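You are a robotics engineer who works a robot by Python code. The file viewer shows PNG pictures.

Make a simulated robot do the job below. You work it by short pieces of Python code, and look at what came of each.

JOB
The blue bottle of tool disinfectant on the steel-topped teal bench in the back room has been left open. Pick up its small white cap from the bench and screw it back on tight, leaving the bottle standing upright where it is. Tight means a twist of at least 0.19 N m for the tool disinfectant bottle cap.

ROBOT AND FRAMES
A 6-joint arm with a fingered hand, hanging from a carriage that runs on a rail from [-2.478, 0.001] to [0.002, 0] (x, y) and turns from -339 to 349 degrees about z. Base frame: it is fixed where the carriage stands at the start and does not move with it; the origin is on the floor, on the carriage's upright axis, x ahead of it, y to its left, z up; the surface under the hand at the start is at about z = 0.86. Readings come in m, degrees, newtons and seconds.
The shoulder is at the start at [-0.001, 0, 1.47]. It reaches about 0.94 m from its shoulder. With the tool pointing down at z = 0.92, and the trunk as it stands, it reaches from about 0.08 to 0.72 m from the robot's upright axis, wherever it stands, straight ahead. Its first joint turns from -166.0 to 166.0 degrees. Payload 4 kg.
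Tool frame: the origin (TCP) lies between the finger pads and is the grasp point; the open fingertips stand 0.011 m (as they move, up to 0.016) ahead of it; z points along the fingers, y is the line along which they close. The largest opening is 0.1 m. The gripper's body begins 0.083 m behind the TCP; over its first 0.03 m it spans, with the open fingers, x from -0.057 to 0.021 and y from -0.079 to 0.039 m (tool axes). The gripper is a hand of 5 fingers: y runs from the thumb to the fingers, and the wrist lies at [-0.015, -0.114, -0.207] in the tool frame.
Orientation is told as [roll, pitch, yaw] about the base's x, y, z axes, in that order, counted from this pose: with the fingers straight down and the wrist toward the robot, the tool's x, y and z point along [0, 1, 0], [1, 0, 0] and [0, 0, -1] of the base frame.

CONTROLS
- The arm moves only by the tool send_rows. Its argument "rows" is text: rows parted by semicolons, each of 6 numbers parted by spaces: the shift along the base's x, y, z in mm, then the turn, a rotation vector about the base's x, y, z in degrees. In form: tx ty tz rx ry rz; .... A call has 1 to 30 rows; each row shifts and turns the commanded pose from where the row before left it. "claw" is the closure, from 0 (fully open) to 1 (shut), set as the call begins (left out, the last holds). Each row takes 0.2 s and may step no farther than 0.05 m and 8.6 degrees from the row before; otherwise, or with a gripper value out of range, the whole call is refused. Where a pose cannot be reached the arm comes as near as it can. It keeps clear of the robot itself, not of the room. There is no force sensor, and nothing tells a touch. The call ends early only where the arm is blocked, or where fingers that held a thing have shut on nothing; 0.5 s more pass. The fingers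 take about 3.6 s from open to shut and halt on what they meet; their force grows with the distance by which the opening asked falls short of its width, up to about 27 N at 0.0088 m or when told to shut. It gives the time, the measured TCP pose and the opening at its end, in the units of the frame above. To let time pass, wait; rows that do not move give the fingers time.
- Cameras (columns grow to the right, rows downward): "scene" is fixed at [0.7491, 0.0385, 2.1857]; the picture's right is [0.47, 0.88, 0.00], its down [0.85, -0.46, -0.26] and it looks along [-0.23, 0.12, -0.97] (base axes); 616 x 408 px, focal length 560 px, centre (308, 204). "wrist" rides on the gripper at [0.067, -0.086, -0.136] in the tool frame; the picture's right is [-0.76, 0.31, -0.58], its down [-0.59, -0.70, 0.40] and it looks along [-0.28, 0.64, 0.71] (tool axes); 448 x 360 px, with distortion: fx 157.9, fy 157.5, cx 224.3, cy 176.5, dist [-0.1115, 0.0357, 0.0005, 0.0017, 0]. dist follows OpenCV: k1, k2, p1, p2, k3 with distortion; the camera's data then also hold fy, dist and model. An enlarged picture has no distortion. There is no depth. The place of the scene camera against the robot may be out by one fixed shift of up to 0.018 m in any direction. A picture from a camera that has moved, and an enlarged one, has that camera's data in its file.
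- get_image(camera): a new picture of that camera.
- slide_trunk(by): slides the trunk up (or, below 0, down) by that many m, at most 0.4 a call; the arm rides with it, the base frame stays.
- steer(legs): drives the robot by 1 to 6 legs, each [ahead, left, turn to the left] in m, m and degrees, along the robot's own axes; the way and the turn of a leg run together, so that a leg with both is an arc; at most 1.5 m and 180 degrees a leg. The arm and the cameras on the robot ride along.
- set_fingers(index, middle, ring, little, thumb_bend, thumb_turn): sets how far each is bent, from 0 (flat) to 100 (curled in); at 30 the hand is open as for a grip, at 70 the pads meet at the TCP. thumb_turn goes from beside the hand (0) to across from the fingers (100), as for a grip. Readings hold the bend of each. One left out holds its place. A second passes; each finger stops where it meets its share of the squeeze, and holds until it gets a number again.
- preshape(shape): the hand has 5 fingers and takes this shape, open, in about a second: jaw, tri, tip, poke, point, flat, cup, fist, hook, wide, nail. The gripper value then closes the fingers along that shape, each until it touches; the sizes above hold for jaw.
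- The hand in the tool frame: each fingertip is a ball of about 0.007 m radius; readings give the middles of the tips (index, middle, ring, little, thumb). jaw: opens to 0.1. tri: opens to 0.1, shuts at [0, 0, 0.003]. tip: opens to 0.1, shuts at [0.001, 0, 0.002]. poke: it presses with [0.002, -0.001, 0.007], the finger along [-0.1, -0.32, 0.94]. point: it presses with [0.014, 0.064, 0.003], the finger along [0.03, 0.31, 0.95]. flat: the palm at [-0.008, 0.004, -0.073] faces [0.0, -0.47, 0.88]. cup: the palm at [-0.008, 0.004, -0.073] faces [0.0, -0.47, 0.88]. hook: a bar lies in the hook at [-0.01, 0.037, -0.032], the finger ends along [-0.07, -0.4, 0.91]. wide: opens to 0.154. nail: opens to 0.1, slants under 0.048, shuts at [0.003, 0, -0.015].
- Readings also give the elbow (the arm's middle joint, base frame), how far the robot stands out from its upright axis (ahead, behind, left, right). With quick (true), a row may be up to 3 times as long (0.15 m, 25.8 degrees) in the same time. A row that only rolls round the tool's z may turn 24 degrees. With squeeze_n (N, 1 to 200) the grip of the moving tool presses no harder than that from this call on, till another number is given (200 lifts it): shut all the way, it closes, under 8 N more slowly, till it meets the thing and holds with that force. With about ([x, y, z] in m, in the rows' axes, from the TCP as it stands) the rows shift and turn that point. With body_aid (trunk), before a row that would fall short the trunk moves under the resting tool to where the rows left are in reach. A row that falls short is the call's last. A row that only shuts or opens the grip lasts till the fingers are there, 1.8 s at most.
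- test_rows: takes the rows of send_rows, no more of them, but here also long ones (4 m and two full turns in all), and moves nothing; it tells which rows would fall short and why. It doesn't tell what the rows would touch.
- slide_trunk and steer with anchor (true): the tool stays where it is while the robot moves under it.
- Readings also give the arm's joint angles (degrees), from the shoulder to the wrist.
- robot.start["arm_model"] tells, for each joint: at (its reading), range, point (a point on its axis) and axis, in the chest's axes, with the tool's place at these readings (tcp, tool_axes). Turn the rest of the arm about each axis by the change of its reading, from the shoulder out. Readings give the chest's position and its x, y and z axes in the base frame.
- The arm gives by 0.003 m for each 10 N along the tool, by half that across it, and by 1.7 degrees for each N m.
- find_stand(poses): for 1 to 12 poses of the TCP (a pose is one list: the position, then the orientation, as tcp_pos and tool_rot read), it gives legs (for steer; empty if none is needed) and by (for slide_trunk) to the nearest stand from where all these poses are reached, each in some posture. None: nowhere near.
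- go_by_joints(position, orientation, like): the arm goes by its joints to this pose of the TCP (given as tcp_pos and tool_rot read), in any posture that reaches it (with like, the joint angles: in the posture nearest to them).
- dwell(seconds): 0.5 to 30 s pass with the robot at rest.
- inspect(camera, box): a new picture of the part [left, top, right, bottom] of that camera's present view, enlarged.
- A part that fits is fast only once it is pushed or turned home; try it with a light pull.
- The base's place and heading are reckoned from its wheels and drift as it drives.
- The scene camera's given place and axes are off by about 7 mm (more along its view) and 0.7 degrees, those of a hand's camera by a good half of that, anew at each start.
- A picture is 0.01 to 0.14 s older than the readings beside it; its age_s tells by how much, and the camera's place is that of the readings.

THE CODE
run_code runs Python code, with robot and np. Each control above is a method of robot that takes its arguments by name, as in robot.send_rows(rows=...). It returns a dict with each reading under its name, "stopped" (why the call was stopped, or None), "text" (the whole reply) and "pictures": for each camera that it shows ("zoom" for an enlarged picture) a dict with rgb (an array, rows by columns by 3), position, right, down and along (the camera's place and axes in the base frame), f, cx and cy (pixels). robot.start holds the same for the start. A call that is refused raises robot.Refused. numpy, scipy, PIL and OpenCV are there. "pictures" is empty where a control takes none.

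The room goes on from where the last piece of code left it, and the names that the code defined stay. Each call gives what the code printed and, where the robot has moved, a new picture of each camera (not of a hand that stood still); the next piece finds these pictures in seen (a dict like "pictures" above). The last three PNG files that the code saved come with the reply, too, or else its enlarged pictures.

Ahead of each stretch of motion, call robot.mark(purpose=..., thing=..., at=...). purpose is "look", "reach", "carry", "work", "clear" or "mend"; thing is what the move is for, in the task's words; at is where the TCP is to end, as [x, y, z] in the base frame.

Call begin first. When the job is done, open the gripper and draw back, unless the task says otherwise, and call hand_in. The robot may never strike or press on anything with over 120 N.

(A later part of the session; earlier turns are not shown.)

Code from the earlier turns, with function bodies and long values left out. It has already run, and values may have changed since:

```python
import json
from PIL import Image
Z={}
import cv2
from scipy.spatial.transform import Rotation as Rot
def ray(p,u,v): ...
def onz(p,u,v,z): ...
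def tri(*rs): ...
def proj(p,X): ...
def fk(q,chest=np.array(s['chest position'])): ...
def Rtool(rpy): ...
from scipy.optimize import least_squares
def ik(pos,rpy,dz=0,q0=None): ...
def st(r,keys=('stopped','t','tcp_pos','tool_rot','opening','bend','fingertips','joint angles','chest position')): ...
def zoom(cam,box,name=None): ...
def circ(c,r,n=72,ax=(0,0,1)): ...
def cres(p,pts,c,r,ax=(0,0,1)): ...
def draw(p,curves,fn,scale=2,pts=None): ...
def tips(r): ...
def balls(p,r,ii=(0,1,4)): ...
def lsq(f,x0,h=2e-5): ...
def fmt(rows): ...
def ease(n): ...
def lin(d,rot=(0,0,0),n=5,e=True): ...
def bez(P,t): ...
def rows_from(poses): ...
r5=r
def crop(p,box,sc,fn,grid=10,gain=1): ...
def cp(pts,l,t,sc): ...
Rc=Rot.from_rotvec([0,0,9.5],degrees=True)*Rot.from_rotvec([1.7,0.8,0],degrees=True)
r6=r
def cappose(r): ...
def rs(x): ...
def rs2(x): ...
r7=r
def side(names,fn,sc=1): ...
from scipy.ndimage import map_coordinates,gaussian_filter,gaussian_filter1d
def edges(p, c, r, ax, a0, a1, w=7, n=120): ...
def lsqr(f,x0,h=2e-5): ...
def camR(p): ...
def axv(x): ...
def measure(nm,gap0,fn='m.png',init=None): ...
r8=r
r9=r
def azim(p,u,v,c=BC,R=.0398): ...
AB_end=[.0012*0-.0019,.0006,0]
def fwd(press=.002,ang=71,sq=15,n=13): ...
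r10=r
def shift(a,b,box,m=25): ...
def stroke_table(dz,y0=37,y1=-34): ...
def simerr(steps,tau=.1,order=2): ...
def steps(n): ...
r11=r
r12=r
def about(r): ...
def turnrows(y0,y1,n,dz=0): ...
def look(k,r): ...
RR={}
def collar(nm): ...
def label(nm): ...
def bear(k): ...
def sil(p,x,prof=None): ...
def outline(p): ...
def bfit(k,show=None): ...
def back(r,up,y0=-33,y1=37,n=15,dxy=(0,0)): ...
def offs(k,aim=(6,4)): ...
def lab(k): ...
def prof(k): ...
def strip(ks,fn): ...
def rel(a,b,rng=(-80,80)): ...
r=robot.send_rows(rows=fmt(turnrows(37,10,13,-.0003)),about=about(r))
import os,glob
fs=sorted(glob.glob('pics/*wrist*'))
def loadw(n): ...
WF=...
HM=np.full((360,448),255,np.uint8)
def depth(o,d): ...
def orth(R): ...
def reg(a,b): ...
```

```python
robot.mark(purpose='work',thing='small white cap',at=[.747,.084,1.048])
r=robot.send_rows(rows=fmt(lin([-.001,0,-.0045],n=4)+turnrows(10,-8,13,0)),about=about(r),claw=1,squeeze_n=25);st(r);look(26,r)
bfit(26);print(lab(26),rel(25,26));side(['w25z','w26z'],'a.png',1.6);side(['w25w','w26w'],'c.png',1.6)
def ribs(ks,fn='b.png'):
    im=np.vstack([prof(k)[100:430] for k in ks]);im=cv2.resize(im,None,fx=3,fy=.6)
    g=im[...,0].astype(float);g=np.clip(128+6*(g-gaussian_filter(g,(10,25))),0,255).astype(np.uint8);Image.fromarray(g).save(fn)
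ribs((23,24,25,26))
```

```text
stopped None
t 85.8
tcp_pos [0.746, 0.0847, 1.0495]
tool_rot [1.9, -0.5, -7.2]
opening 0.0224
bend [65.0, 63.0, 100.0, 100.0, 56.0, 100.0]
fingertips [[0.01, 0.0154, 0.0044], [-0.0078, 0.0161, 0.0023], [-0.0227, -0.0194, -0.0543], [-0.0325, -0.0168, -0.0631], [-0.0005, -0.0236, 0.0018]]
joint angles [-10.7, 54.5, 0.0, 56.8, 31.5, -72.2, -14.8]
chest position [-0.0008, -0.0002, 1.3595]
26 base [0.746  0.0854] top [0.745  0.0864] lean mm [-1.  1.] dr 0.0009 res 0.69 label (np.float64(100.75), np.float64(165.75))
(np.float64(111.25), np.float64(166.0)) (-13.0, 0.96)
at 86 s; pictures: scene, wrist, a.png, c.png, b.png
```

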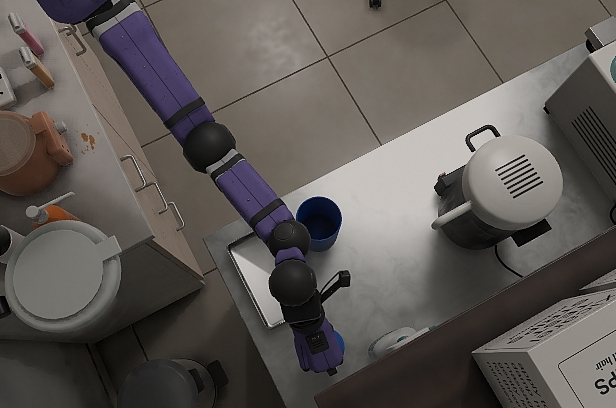

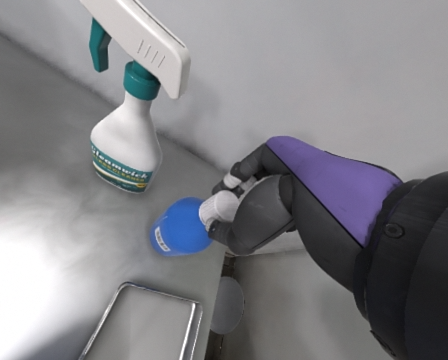

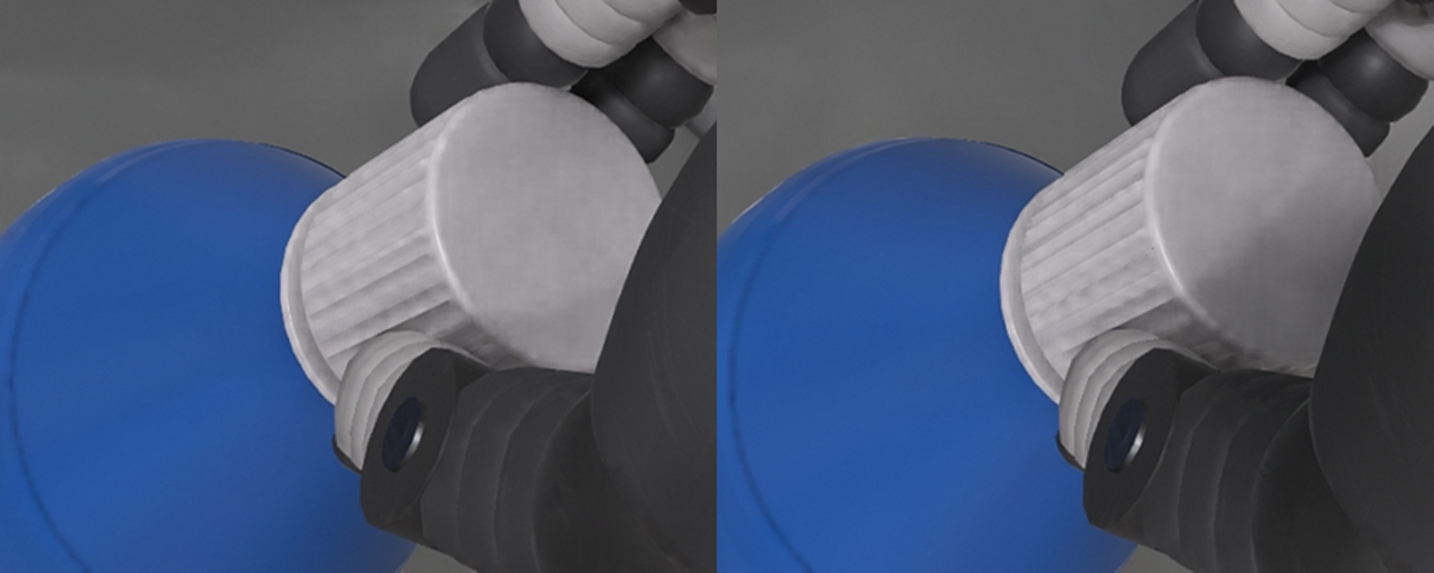

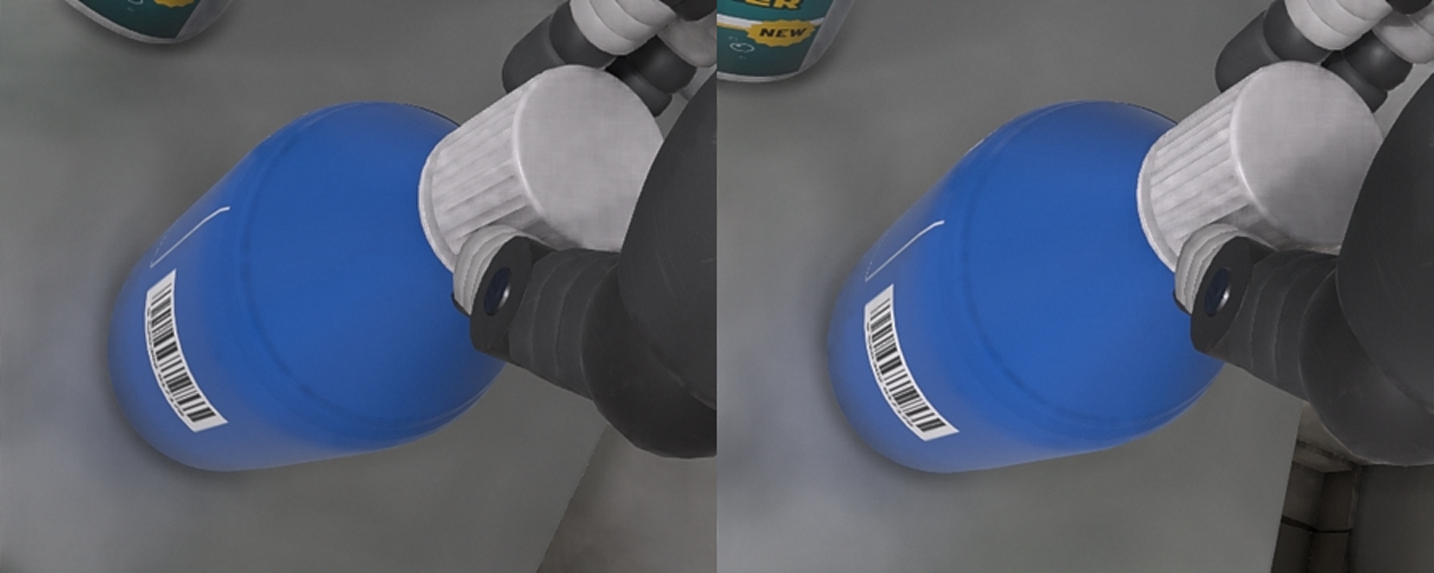

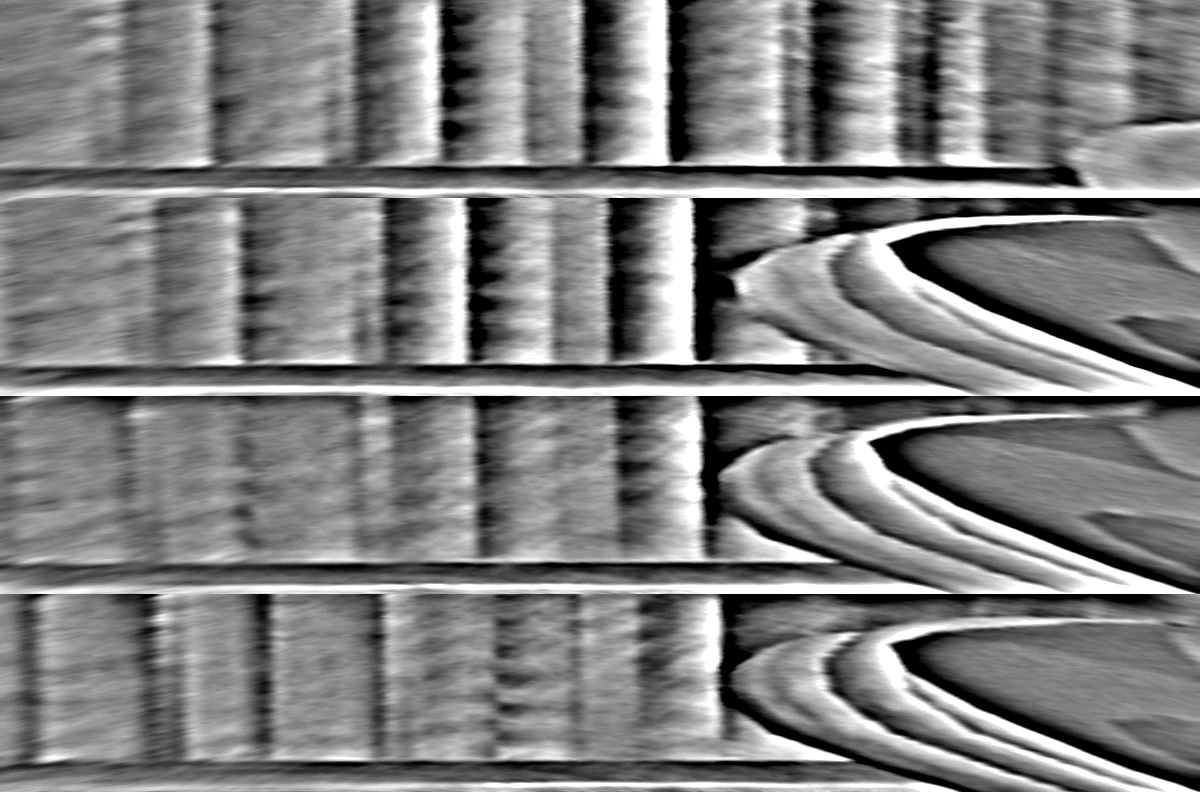

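```python
WF[26]=seen['wrist']
r=robot.send_rows(rows=fmt(lin([-.0004,-.0003,-.0035],n=3)+turnrows(-8,-33,13,0)),about=about(r));st(r);look(27,r)
WF[27]=robot.get_image(camera='wrist')['pictures']['wrist']
bfit(27);print(lab(27),rel(26,27));side(['w26z','w27z'],'a.png',1.6);side(['w26w','w27w'],'c.png',1.6)
ribs((24,25,26,27));reg(22,27);reg(19,27)
```

```text
stopped None
t 89.3
tcp_pos [0.7494, 0.0851, 1.0471]
tool_rot [2.2, -0.7, -32.1]
opening 0.0224
bend [66.0, 61.0, 100.0, 100.0, 58.0, 100.0]
fingertips [[0.0094, 0.0127, 0.0029], [-0.007, 0.0179, 0.0039], [-0.0227, -0.0194, -0.0543], [-0.0325, -0.0168, -0.0631], [-0.0077, -0.0221, 0.0011]]
joint angles [-17.1, 65.4, 0.0, 34.4, 57.8, -58.4, -10.2]
chest position [0.0006, 0.0002, 1.3596]
27 base [0.7462 0.083 ] top [0.7457 0.0833] lean mm [-0.5  0.4] dr 0.0007 res 0.59 label (np.float64(59.5), np.float64(157.5))
(np.float64(102.75), np.float64(157.5)) (-8.5, 0.93)
22 -> 27 n 57 rot deg [-0.182 -0.353 -0.173] +-0.062 cam mm [-0.98  0.95 -1.81] res 0.25
19 -> 27 n 45 rot deg [ 0.276 -0.115  0.147] +-0.082 cam mm [-2.14  1.78 -2.24] res 0.26
at 89 s; pictures: scene, wrist, a.png, c.png, b.png
```

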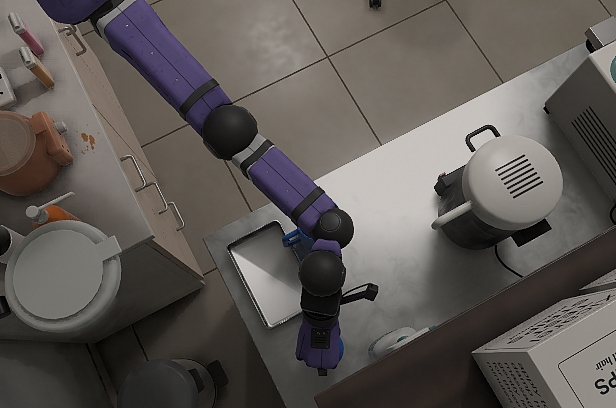

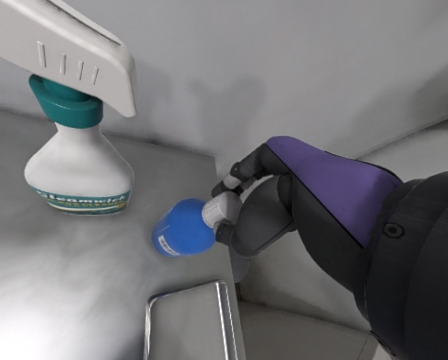

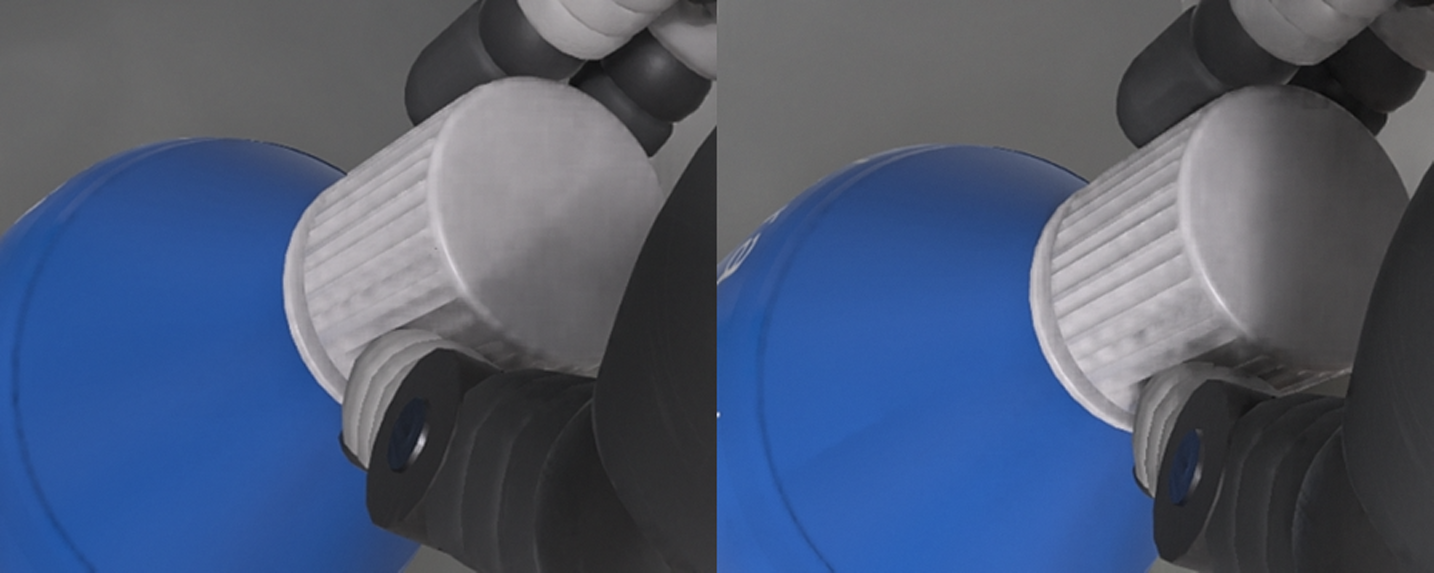

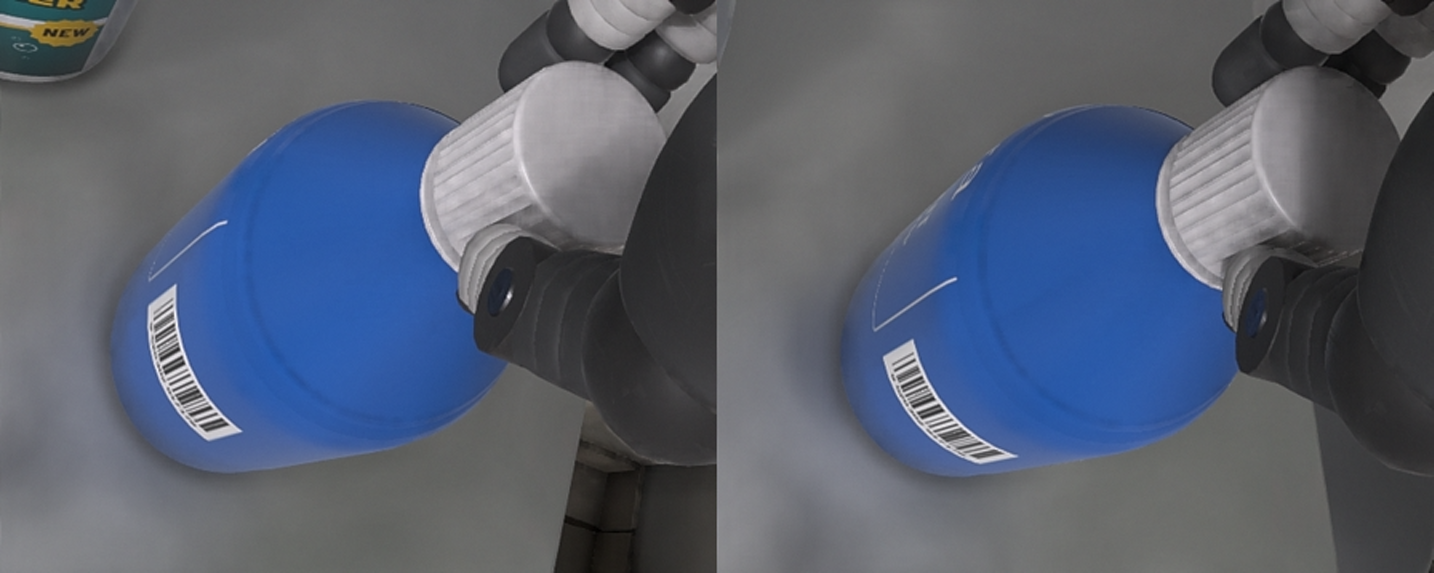

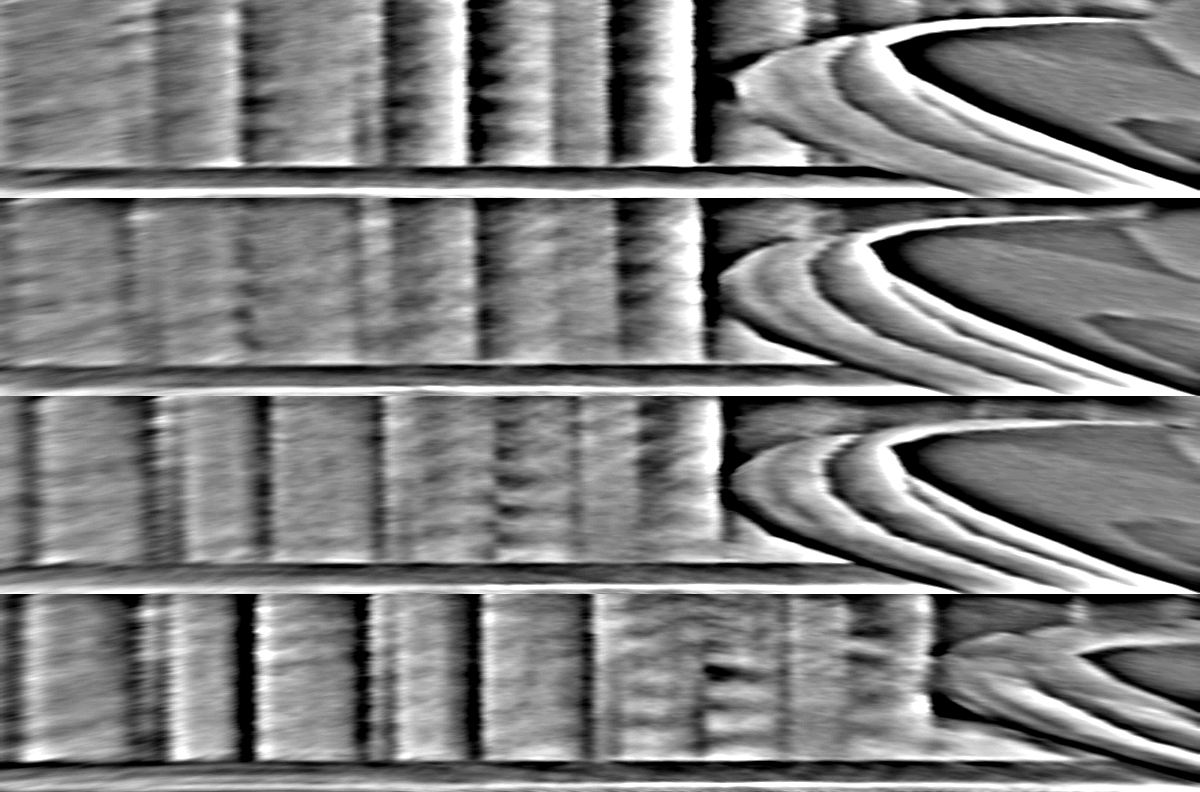

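```python
for k,px in ((23,669),(24,695),(25,703),(26,722),(27,933)):
    p=Z['w%dz'%k];c=collar('w%dz'%k);v=p['position'][:2]-c;va=np.degrees(np.arctan2(v[1],v[0]))%360
    print(k,'cap-label',round(va+px/12-50-np.mean(lab(k)),2))
RR.update({5:r5,6:r6,7:r7,8:r8,9:r9,10:r10,11:r11,12:r12})
pos=np.array([.7473,.0819,1.1143]);Rm=Rtool([0,0,28]);CM={5:(pos.copy(),Rm.copy())}
def ap(k,d,rv=(0,0,0),ab=(0,0,0)):
    global pos,Rm
    Rr=Rot.from_rotvec(rv,degrees=True).as_matrix();ab=np.array(ab,float)
    pos=pos+ab+np.array(d)-Rr@ab;Rm=Rr@Rm;CM[k]=(pos.copy(),Rm.copy())
def ab_(k,at): a=Rtool(RR[k]['tool_rot'])@np.r_[at,0];return [a[0],a[1],0]
ap(6,[.0009,.0004,-.029],Rc.as_rotvec(degrees=True),[-.0017,-.0005,-.0215]);ap(7,[.0003,-.0002,-.019]);ap(8,[0,0,-.013])
ap(9,[0,0,-.0007],[0,0,-71],[-.0012,-.0015,0]);ap(10,[0,0,.002],[0,0,71],AB_end);ap(11,[.0024,0,0]);ap(12,[0,0,-.0055])
ap(13,[0,0,-.0003],[0,0,-35],ab_(12,[.0008,-.003]));ap(14,[0,0,-.0004],[0,0,-35],ab_(13,[-.0008,-.0038]));ap(15,[0,0,.005],[0,0,70],ab_(14,[-.0002,-.0036]))
ap(16,[-.0006,-.0032,-.005]);ap(17,[0,0,-.0021],[0,0,-70],ab_(16,[-.0025,-.002]));A_=[-.0015,-.002]
ap(18,[-.0035,.0055,.008],[0,0,70],ab_(17,A_));ap(19,[0,0,-.0091],[0,0,-70],ab_(18,A_));ap(20,[0,0,-.003],[0,0,70],ab_(19,A_))
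ap(21,[-.0033,.0017,-.0003],[0,0,-27],ab_(20,A_));ap(22,[0,0,-.0005],[0,0,-43],ab_(21,A_));ap(23,[.0025,-.002,.0088],[0,0,70],ab_(22,A_))
ap(24,[-.0044,.0018,-.01]);A_=[-.0012,-.0027];ap(25,[0,0,-.0003],[0,0,-27],ab_(24,A_));ap(26,[-.001,0,-.0045],[0,0,-18],ab_(25,A_));ap(27,[-.0004,-.0003,-.0035],[0,0,-25],ab_(26,A_))
def defl(k):
    p,R=CM[k];rr=RR[k];pf,Rf,_=fk(np.array(rr['joint angles']),np.array(rr['chest position']))
    print(k,'yaw %5.1f'%rr['tool_rot'][2],'tcp',((rr['tcp_pos']-p)*1000).round(1),Rot.from_matrix(Rtool(rr['tool_rot'])@R.T).as_rotvec(degrees=True).round(2),' fk',((pf-p)*1000).round(1),Rot.from_matrix(Rf@R.T).as_rotvec(degrees=True).round(2))
for k in CM: defl(k)
```

```text
23 cap-label 12.72
24 cap-label 12.94
25 cap-label 11.15
26 cap-label 8.51
27 cap-label 8.65
5 yaw  28.1 tcp [-0.1  0.8  0.5] [-0.04 -0.14  0.1 ]  fk [-0.3  0.8  2.2] [-0.1  -0.13 -0.02]
6 yaw  37.3 tcp [-0.4  0.1  0.4] [-0.21 -0.17 -0.2 ]  fk [-0.5  1.3  1.1] [-0.17 -0.15 -0.2 ]
7 yaw  37.3 tcp [-1.7  0.   1. ] [-0.21 -0.17 -0.2 ]  fk [-0.5  0.4  1.8] [-0.23 -0.15 -0.24]
8 yaw  37.3 tcp [0.7 0.  2.2] [-0.15 -0.25 -0.2 ]  fk [0.2 1.4 3.7] [-0.19 -0.27 -0.23]
9 yaw -33.1 tcp [1.1 0.5 2.9] [ 0.02 -0.38  0.4 ]  fk [1.  1.5 3.8] [ 0.02 -0.43  0.37]
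10 yaw  37.3 tcp [ 0.8  0.4 -0.5] [-0.14 -0.11 -0.2 ]  fk [0.1 1.6 1.4] [-0.12 -0.2  -0.17]
11 yaw  37.2 tcp [ 0.1 -0.  -0.6] [-0.14 -0.11 -0.3 ]  fk [-0.4  1.1  1.4] [-0.12 -0.18 -0.25]
12 yaw  37.2 tcp [ 0.7 -0.2  4.5] [-0.15 -0.25 -0.3 ]  fk [1.  1.2 5.2] [-0.18 -0.25 -0.24]
13 yaw   2.7 tcp [1.3 0.1 4.6] [ 0.04 -0.41  0.2 ]  fk [1.1 0.5 5.5] [-0.11 -0.38  0.21]
14 yaw -32.2 tcp [ 1.4 -1.2  4.4] [-0.11 -0.41  0.3 ]  fk [ 1.4 -0.4  5.6] [ 0.01 -0.36  0.29]
15 yaw  37.4 tcp [-0.7  0.8  0.7] [-0.15 -0.25 -0.1 ]  fk [0.1 0.3 2.3] [-0.11 -0.25 -0.1 ]
16 yaw  37.3 tcp [1.  1.3 2.7] [ 0.05 -0.35 -0.2 ]  fk [-0.2  0.4  4.4] [-0.14 -0.28 -0.15]
17 yaw -32.2 tcp [1.9 0.1 3.9] [-0.07  0.03  0.3 ]  fk [ 2.  -0.6  3.5] [-0.11  0.07  0.27]
18 yaw  37.5 tcp [-0.6  0.3 -0.4] [-0.01 -0.27  0.  ]  fk [-1.4 -0.   0.1] [-0.07 -0.15 -0.1 ]
19 yaw -32.2 tcp [ 1.7 -0.2  5.8] [-0.2  -0.36  0.3 ]  fk [ 0.6 -1.3  5.4] [-0.19 -0.34  0.24]
20 yaw  37.5 tcp [2.8 1.2 7.9] [-0.07 -0.19  0.  ]  fk [ 1.2 -0.2  8.3] [-0.21 -0.19 -0.06]
21 yaw  10.5 tcp [2.  0.4 7.3] [ 0.08 -0.3   0.  ]  fk [ 1.2 -0.2  7.2] [ 0.01 -0.29 -0.03]
22 yaw -32.1 tcp [2.9 0.1 8.6] [ 0.16 -0.35  0.4 ]  fk [ 1.7 -0.2  8. ] [ 0.19 -0.28  0.32]
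23 yaw  37.3 tcp [-0.2  1.1  1.5] [-0.21 -0.17 -0.2 ]  fk [-0.3 -0.8  2.7] [-0.12 -0.03 -0.24]
24 yaw  37.2 tcp [ 4.8 -0.4  9.7] [-0.19 -0.53 -0.3 ]  fk [ 3.1 -0.7  9.6] [-0.22 -0.4  -0.3 ]
25 yaw  10.8 tcp [3.4 1.  8.8] [-0.12 -0.34  0.3 ]  fk [ 1.7  1.2 10. ] [-0.14 -0.29  0.25]
26 yaw  -7.2 tcp [ 3.1  0.9 14.1] [-0.03 -0.41  0.3 ]  fk [ 3.1  1.  14. ] [ 0.1  -0.47  0.36]
27 yaw -32.1 tcp [ 6.8  2.9 15.2] [-0.05 -0.69  0.4 ]  fk [ 5.8  2.  15. ] [-0.08 -0.56  0.31]
at 89 s; pictures: none, as the robot has not moved
```

```python
BOX=[[0,0,150,120],[0,110,150,230],[0,235,150,355],[130,240,280,360],[225,240,375,360],[298,60,448,180],[110,100,260,220]]
def multi(): return [robot.inspect(camera='wrist',box=b)['pictures']['zoom'] for b in BOX]
MZ={27:multi()}
def regz(a,b,show=None):
    def g(p):
        x=np.log(cv2.cvtColor(p['rgb'],cv2.COLOR_RGB2GRAY).astype(np.float32)+15);x=gaussian_filter(x,1.2)-gaussian_filter(x,8);return np.clip(128+x*300,0,255).astype(np.uint8)
    D=[];ims=[]
    for A,B in zip(MZ[a],MZ[b]):
        ga,gb=g(A),g(B);ev=cv2.cornerMinEigenVal(ga,15);m=(ev>2.5e-4).astype(np.uint8)*255;m[:20]=0;m[-20:]=0;m[:,:20]=0;m[:,-20:]=0
        P=cv2.goodFeaturesToTrack(ga,40,.005,12,mask=m,blockSize=15)
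        if P is None: continue
        kw=dict(winSize=(25,25),maxLevel=2,criteria=(3,50,.001))
        Qq,ok,_=cv2.calcOpticalFlowPyrLK(ga,gb,P,None,**kw);Pb,ok2,_=cv2.calcOpticalFlowPyrLK(gb,ga,Qq,None,**kw)
        k=(ok[:,0]>0)&(np.linalg.norm(Pb-P,axis=2)[:,0]<.3);P=P[k,0];Qq=Qq[k,0]
        if not len(P): continue
        RA=orth(camR(A));A=dict(A,right=RA[:,0],down=RA[:,1],along=RA[:,2])
        X=np.array([o+d*depth(o,d) for o,d in (ray(A,*q) for q in P)])
        uv=proj(dict(WF[25],position=A['position'],right=A['right'],down=A['down'],along=A['along']),X).round().astype(int).clip(0,[447,359]);k=HM[uv[:,1],uv[:,0]]>0
        if k.any(): D.append((A,X[k],Qq[k]))
    def f(x):
        out=[]
        for A,X,Qq in D:
            R=Rot.from_rotvec(x[:3]).as_matrix()@camR(A)
            out.append((proj(dict(A,position=A['position']+x[3:],right=R[:,0],down=R[:,1],along=R[:,2]),X)-Qq).ravel())
        return np.concatenate(out)
    o=least_squares(f,np.zeros(6),loss='soft_l1',f_scale=.5,x_scale=.001,jac='3-point');o=least_squares(f,o.x,loss='cauchy',f_scale=.4,x_scale=.001,jac='3-point')
    sg=1.48*np.median(abs(o.fun));C=np.linalg.inv(o.jac.T@o.jac)*sg**2
    print(a,'->',b,'n',[len(d[1]) for d in D],'rot deg',np.degrees(o.x[:3]).round(3),'+-%.3f'%np.degrees(C[2,2]**.5),'cam mm',(o.x[3:]*1000).round(2),'res %.2f'%sg)
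def go(k,rows,ab=None,**kw):
    rows=np.array(rows,float);ab=ab or [0,0,0]
    r=robot.send_rows(rows=fmt(rows),about=ab,**kw);ap(k,rows[:,:3].sum(0)/1000,rows[:,3:].sum(0),ab);st(r);look(k,r);defl(k);bfit(k);print('label',lab(k));return r
robot.mark(purpose='work',thing='small white cap',at=[.747,.082,1.048])
r=go(28,lin([.0039,-.0003,.0158],n=7))
MZ[28]=multi();regz(27,28)
side(['w27z','w28z'],'a.png',1.6);side(['w27w','w28w'],'c.png',1.6);ribs((26,27,28))
```

```text
stopped None
t 91.0
tcp_pos [0.7466, 0.083, 1.0498]
tool_rot [1.7, 0.0, -32.5]
opening 0.0212
bend [65.0, 61.0, 100.0, 100.0, 58.0, 100.0]
fingertips [[0.0086, 0.0141, 0.0034], [-0.0082, 0.0181, 0.0039], [-0.0227, -0.0194, -0.0543], [-0.0325, -0.0168, -0.0631], [-0.0055, -0.023, 0.0024]]
joint angles [-17.0, 66.8, 0.0, 32.4, 58.0, -58.6, -10.2]
chest position [-0.0011, 0.0, 1.359]
28 yaw -32.5 tcp [0.1 1.1 2.1] [-0.1   0.17  0.  ]  fk [0.2 1.1 2.7] [-0.09  0.18  0.04]
28 base [0.7455 0.0813] top [0.7449 0.0818] lean mm [-0.6  0.5] dr 0.0009 res 0.52 label (np.float64(85.75), np.float64(151.0))
label (np.float64(96.5), np.float64(151.0))
27 -> 28 n [22, 39, 1, 11, 4, 8] rot deg [-0.106  0.752 -0.363] +-0.022 cam mm [-0.19 -0.96  2.36] res 0.31
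at 91 s; pictures: scene, wrist, a.png, c.png, b.png
```

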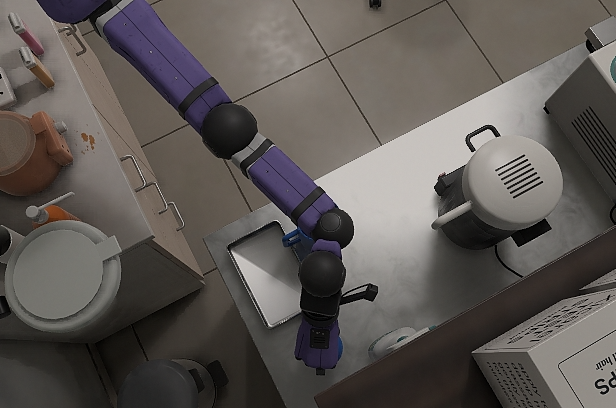

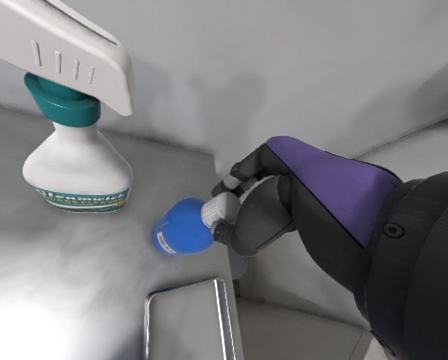

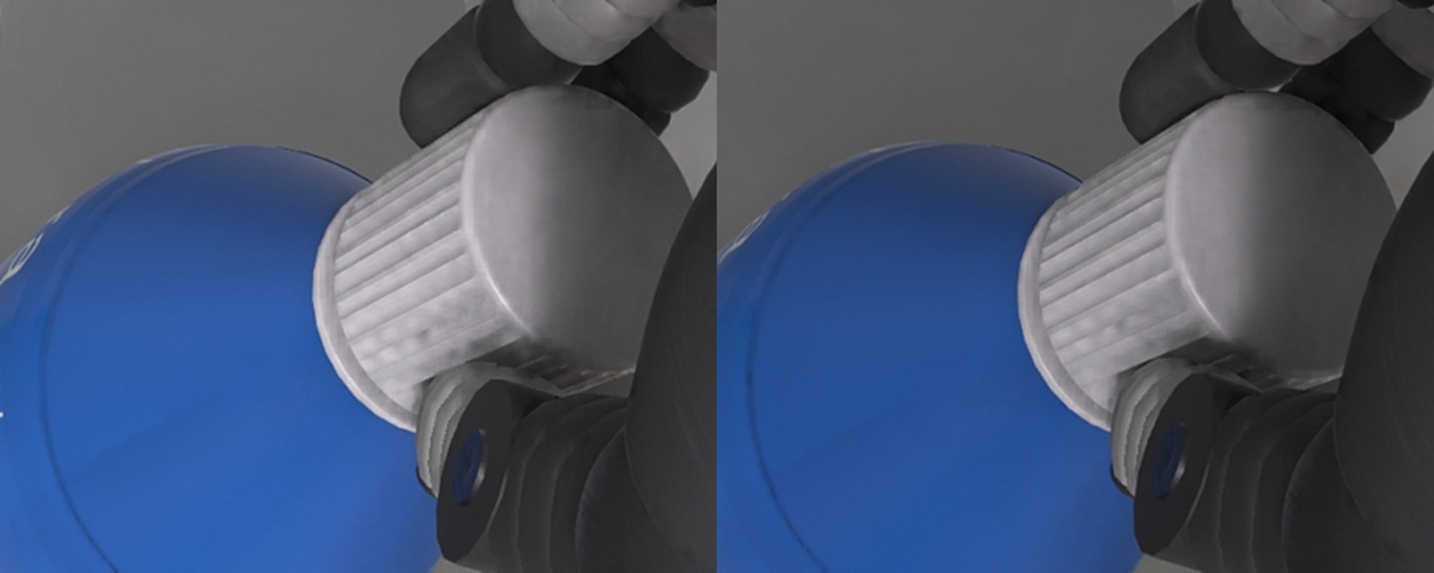

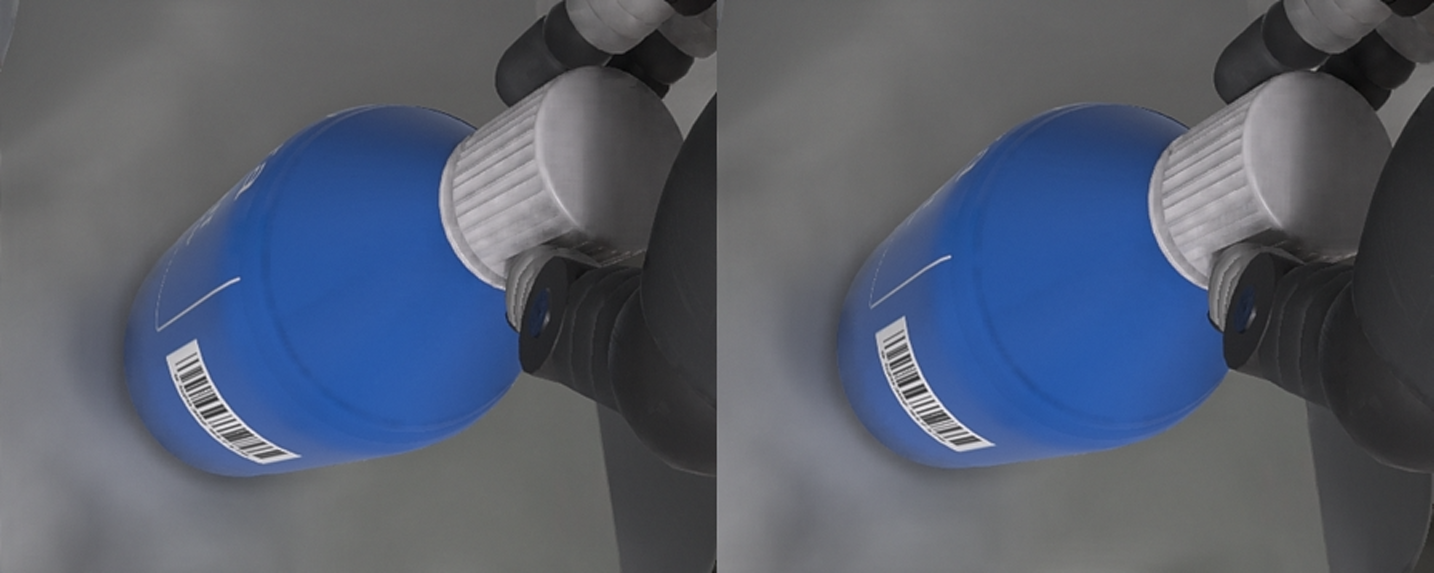

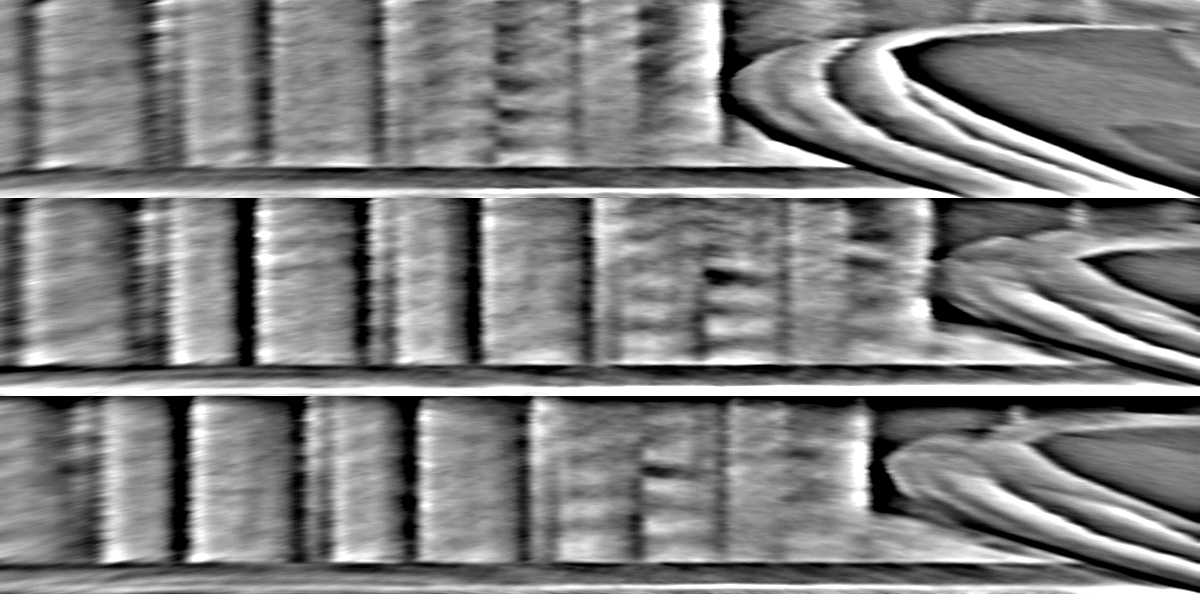

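```python
AT=np.array([-.0038,-.002,0])
robot.mark(purpose='work',thing='small white cap',at=[.744,.085,1.05])
r=go(29,lin([0,0,.0055],n=3)+turnrows(-33,37,17)+lin([0,0,-.004],n=3),about(r))
side(['w24z','w29z'],'a.png',1.6);side(['w24w','w29w'],'c.png',1.6);print(offs(29,(9,3)))
```

```text
stopped None
t 96.1
tcp_pos [0.7418, 0.0839, 1.0515]
tool_rot [1.8, -0.1, 37.5]
opening 0.0182
bend [64.0, 61.0, 100.0, 100.0, 58.0, 100.0]
fingertips [[0.0096, 0.0142, 0.0039], [-0.006, 0.0177, 0.0043], [-0.023, -0.0184, -0.0559], [-0.0325, -0.0168, -0.0631], [-0.0055, -0.0212, 0.0023]]
joint angles [5.4, 70.2, 0.0, 25.0, -50.9, -56.3, 9.8]
chest position [-0.0014, 0.0, 1.3591]
29 yaw  37.5 tcp [-0.3 -0.1  2.3] [-0.06 -0.05  0.  ]  fk [-0.   1.   3.2] [ 0.03 -0.03  0.06]
29 base [0.7413 0.088 ] top [0.743  0.0826] lean mm [ 1.7 -5.5] dr 0.0017 res 1.2 label (np.float64(120.0), np.float64(179.75))
label (np.float64(168.75), np.float64(224.5))
(array([15.31,  4.32]), array([ 0.0012, -0.0007]))
at 96 s; pictures: scene, wrist, a.png, c.png
```

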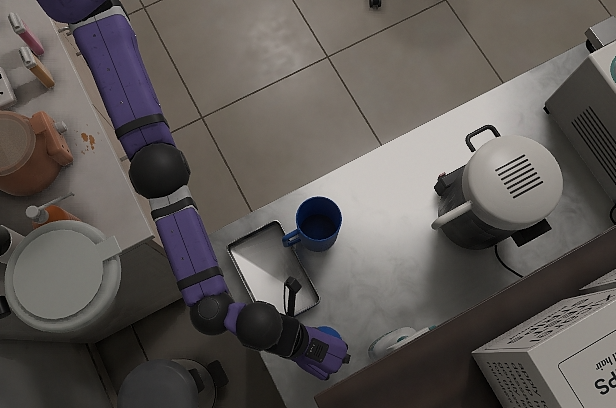

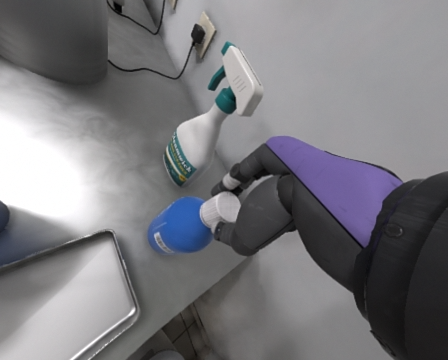

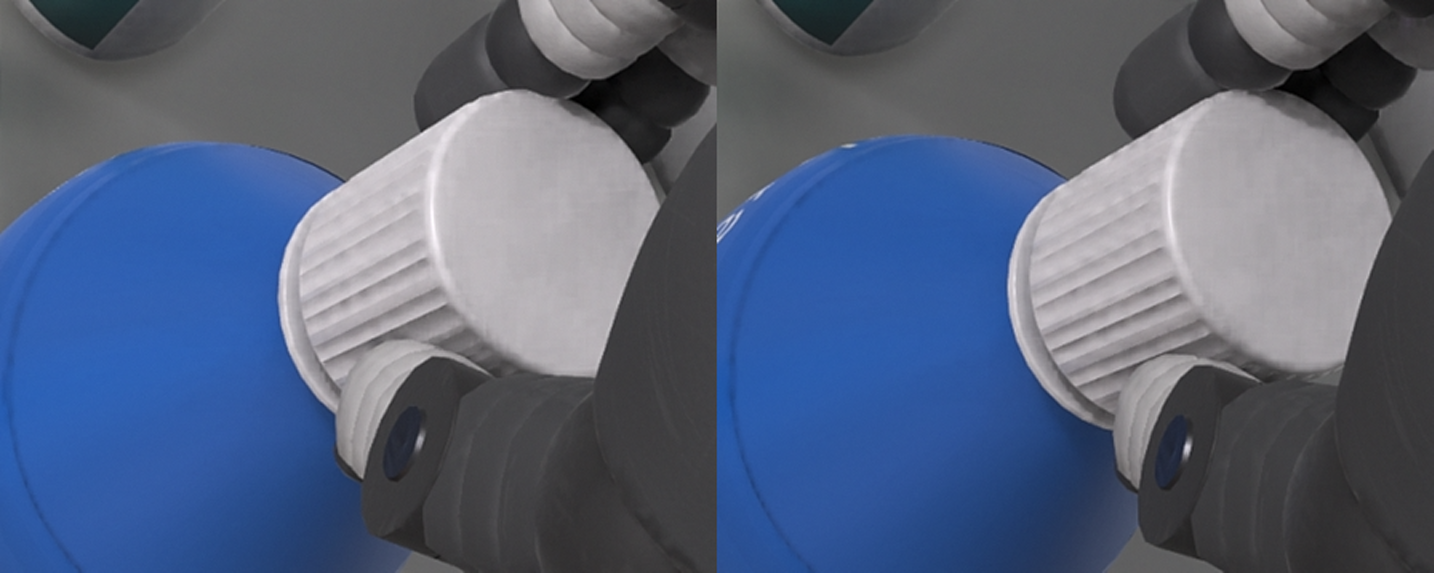

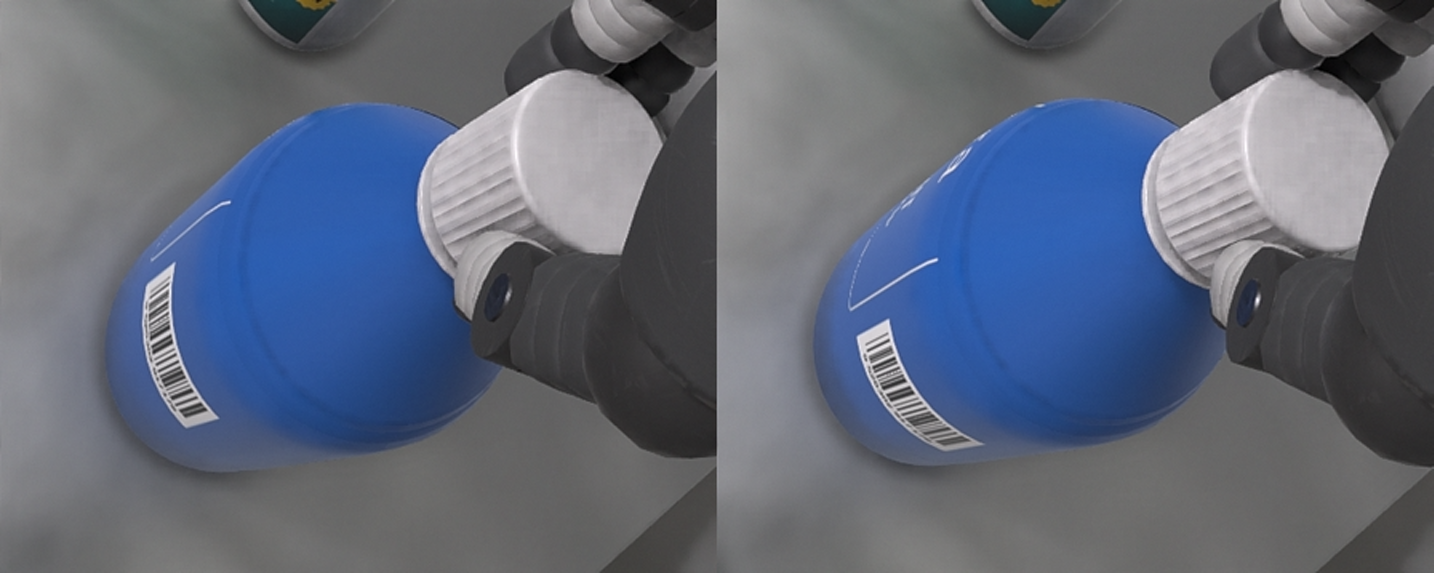

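```python
robot.mark(purpose='work',thing='small white cap',at=[.741,.089,1.053])
r=go(30,lin([-.002,.0045,0],n=3)+lin([0,0,.0025],n=3),claw=.54)
side(['w23z','w30z'],'a.png',1.6);side(['w23w','w30w'],'c.png',1.6);print(offs(30,(4,5)))
```

```text
stopped None
t 97.7
tcp_pos [0.7404, 0.0906, 1.0552]
tool_rot [1.8, -0.2, 37.5]
opening 0.0475
bend [52.0, 52.0, 94.0, 96.0, 51.0, 100.0]
fingertips [[0.0092, 0.0306, 0.0039], [-0.0076, 0.0299, 0.0043], [-0.0243, -0.0174, -0.0409], [-0.0333, -0.0158, -0.0495], [0.0003, -0.0317, 0.0032]]
joint angles [5.1, 69.7, 0.0, 26.7, -51.9, -57.0, 11.4]
chest position [-0.0011, 0.0, 1.3591]
30 yaw  37.5 tcp [0.3 2.1 3.5] [ 0.01 -0.13  0.  ]  fk [1.  1.  3.9] [ 0.06 -0.11  0.02]
30 base [0.7384 0.0843] top [0.7359 0.0838] lean mm [-2.5 -0.5] dr 0.0010 res 0.63 label (np.float64(116.25), np.float64(179.75))
label (np.float64(168.75), np.float64(223.25))
(array([-1.47, 22.52]), array([-0.0028, -0.0024]))
at 98 s; pictures: scene, wrist, a.png, c.png
```

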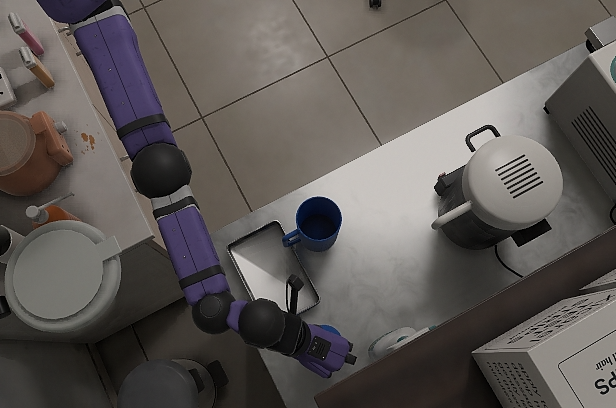

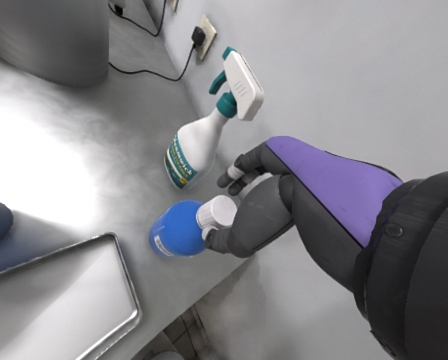

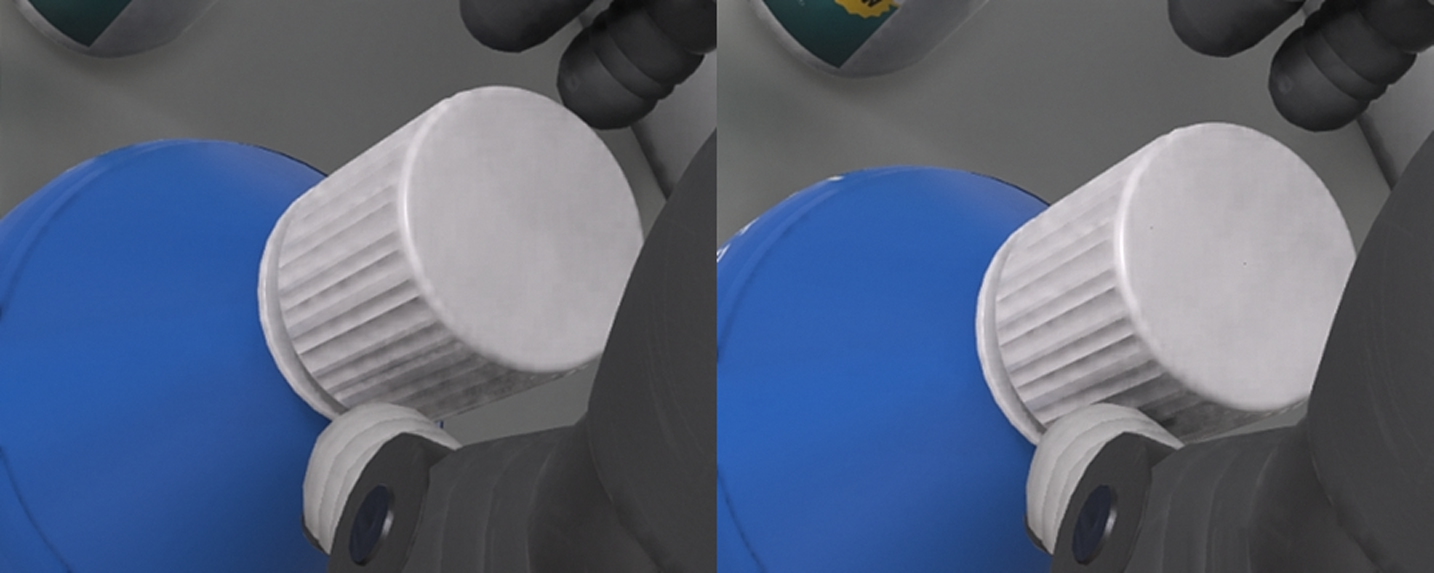

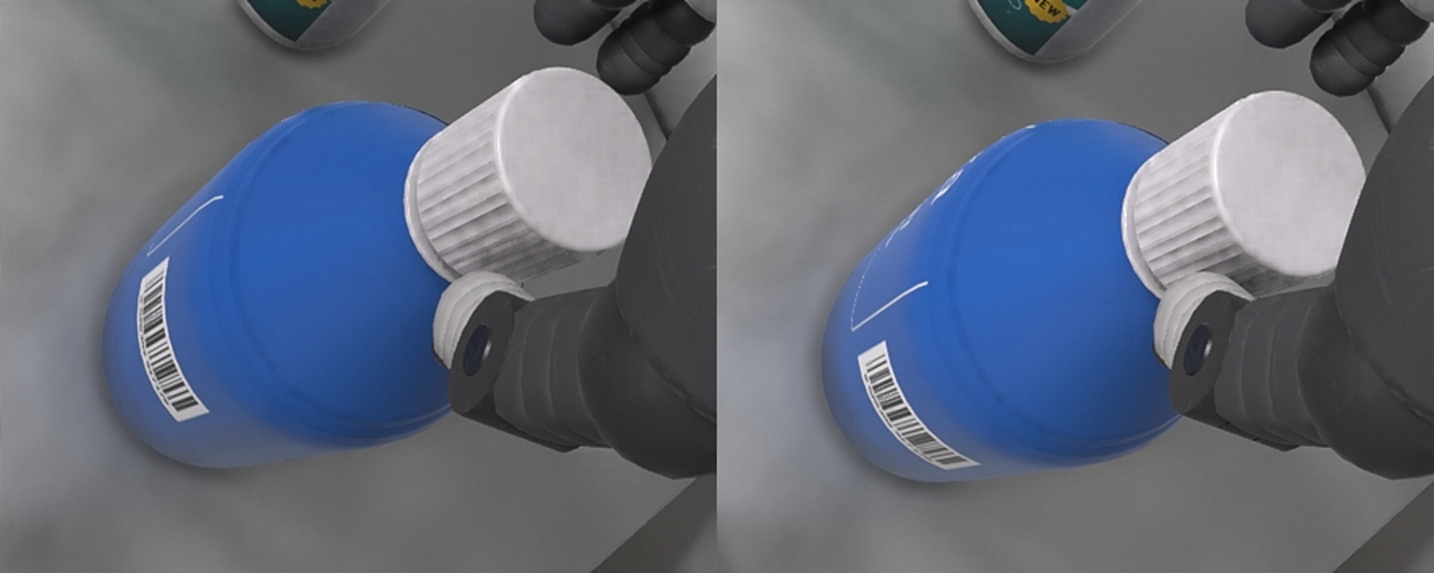

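```python
sh,d=offs(30,(0,11));print(d)
robot.mark(purpose='work',thing='small white cap',at=[.739,.088,1.05])
r=go(31,lin([d[0],d[1],0],n=2)+[[0]*6]*6+lin([-.0025,0,-.0105],n=6),claw=1,squeeze_n=11)
side(['w30z','w31z'],'a.png',1.6);side(['w30w','w31w'],'c.png',1.6);print(offs(31,(4,5)));ribs((30,31))
```

```text
[-0.0014 -0.0017]
stopped None
t 100.9
tcp_pos [0.7409, 0.0884, 1.0522]
tool_rot [1.8, -0.4, 37.4]
opening 0.0244
bend [64.0, 64.0, 100.0, 100.0, 56.0, 100.0]
fingertips [[0.0076, 0.014, 0.0043], [-0.0078, 0.0163, 0.0029], [-0.0229, -0.0198, -0.0546], [-0.0316, -0.017, -0.0622], [-0.0003, -0.0248, 0.0033]]
joint angles [5.3, 68.4, 0.0, 28.9, -52.8, -57.3, 12.3]
chest position [-0.0013, 0.0005, 1.3587]
31 yaw  37.4 tcp [ 4.7  1.6 11. ] [ 0.13 -0.29 -0.1 ]  fk [ 2.9  1.9 10.9] [ 0.07 -0.44 -0.03]
31 base [0.7397 0.0856] top [0.7373 0.0845] lean mm [-2.4 -1.1] dr 0.0014 res 0.68 label (np.float64(117.5), np.float64(179.75))
label (np.float64(169.0), np.float64(223.0))
(array([7.22, 9.44]), array([ 0.0002, -0.0009]))
at 101 s; pictures: scene, wrist, a.png, c.png, b.png
```

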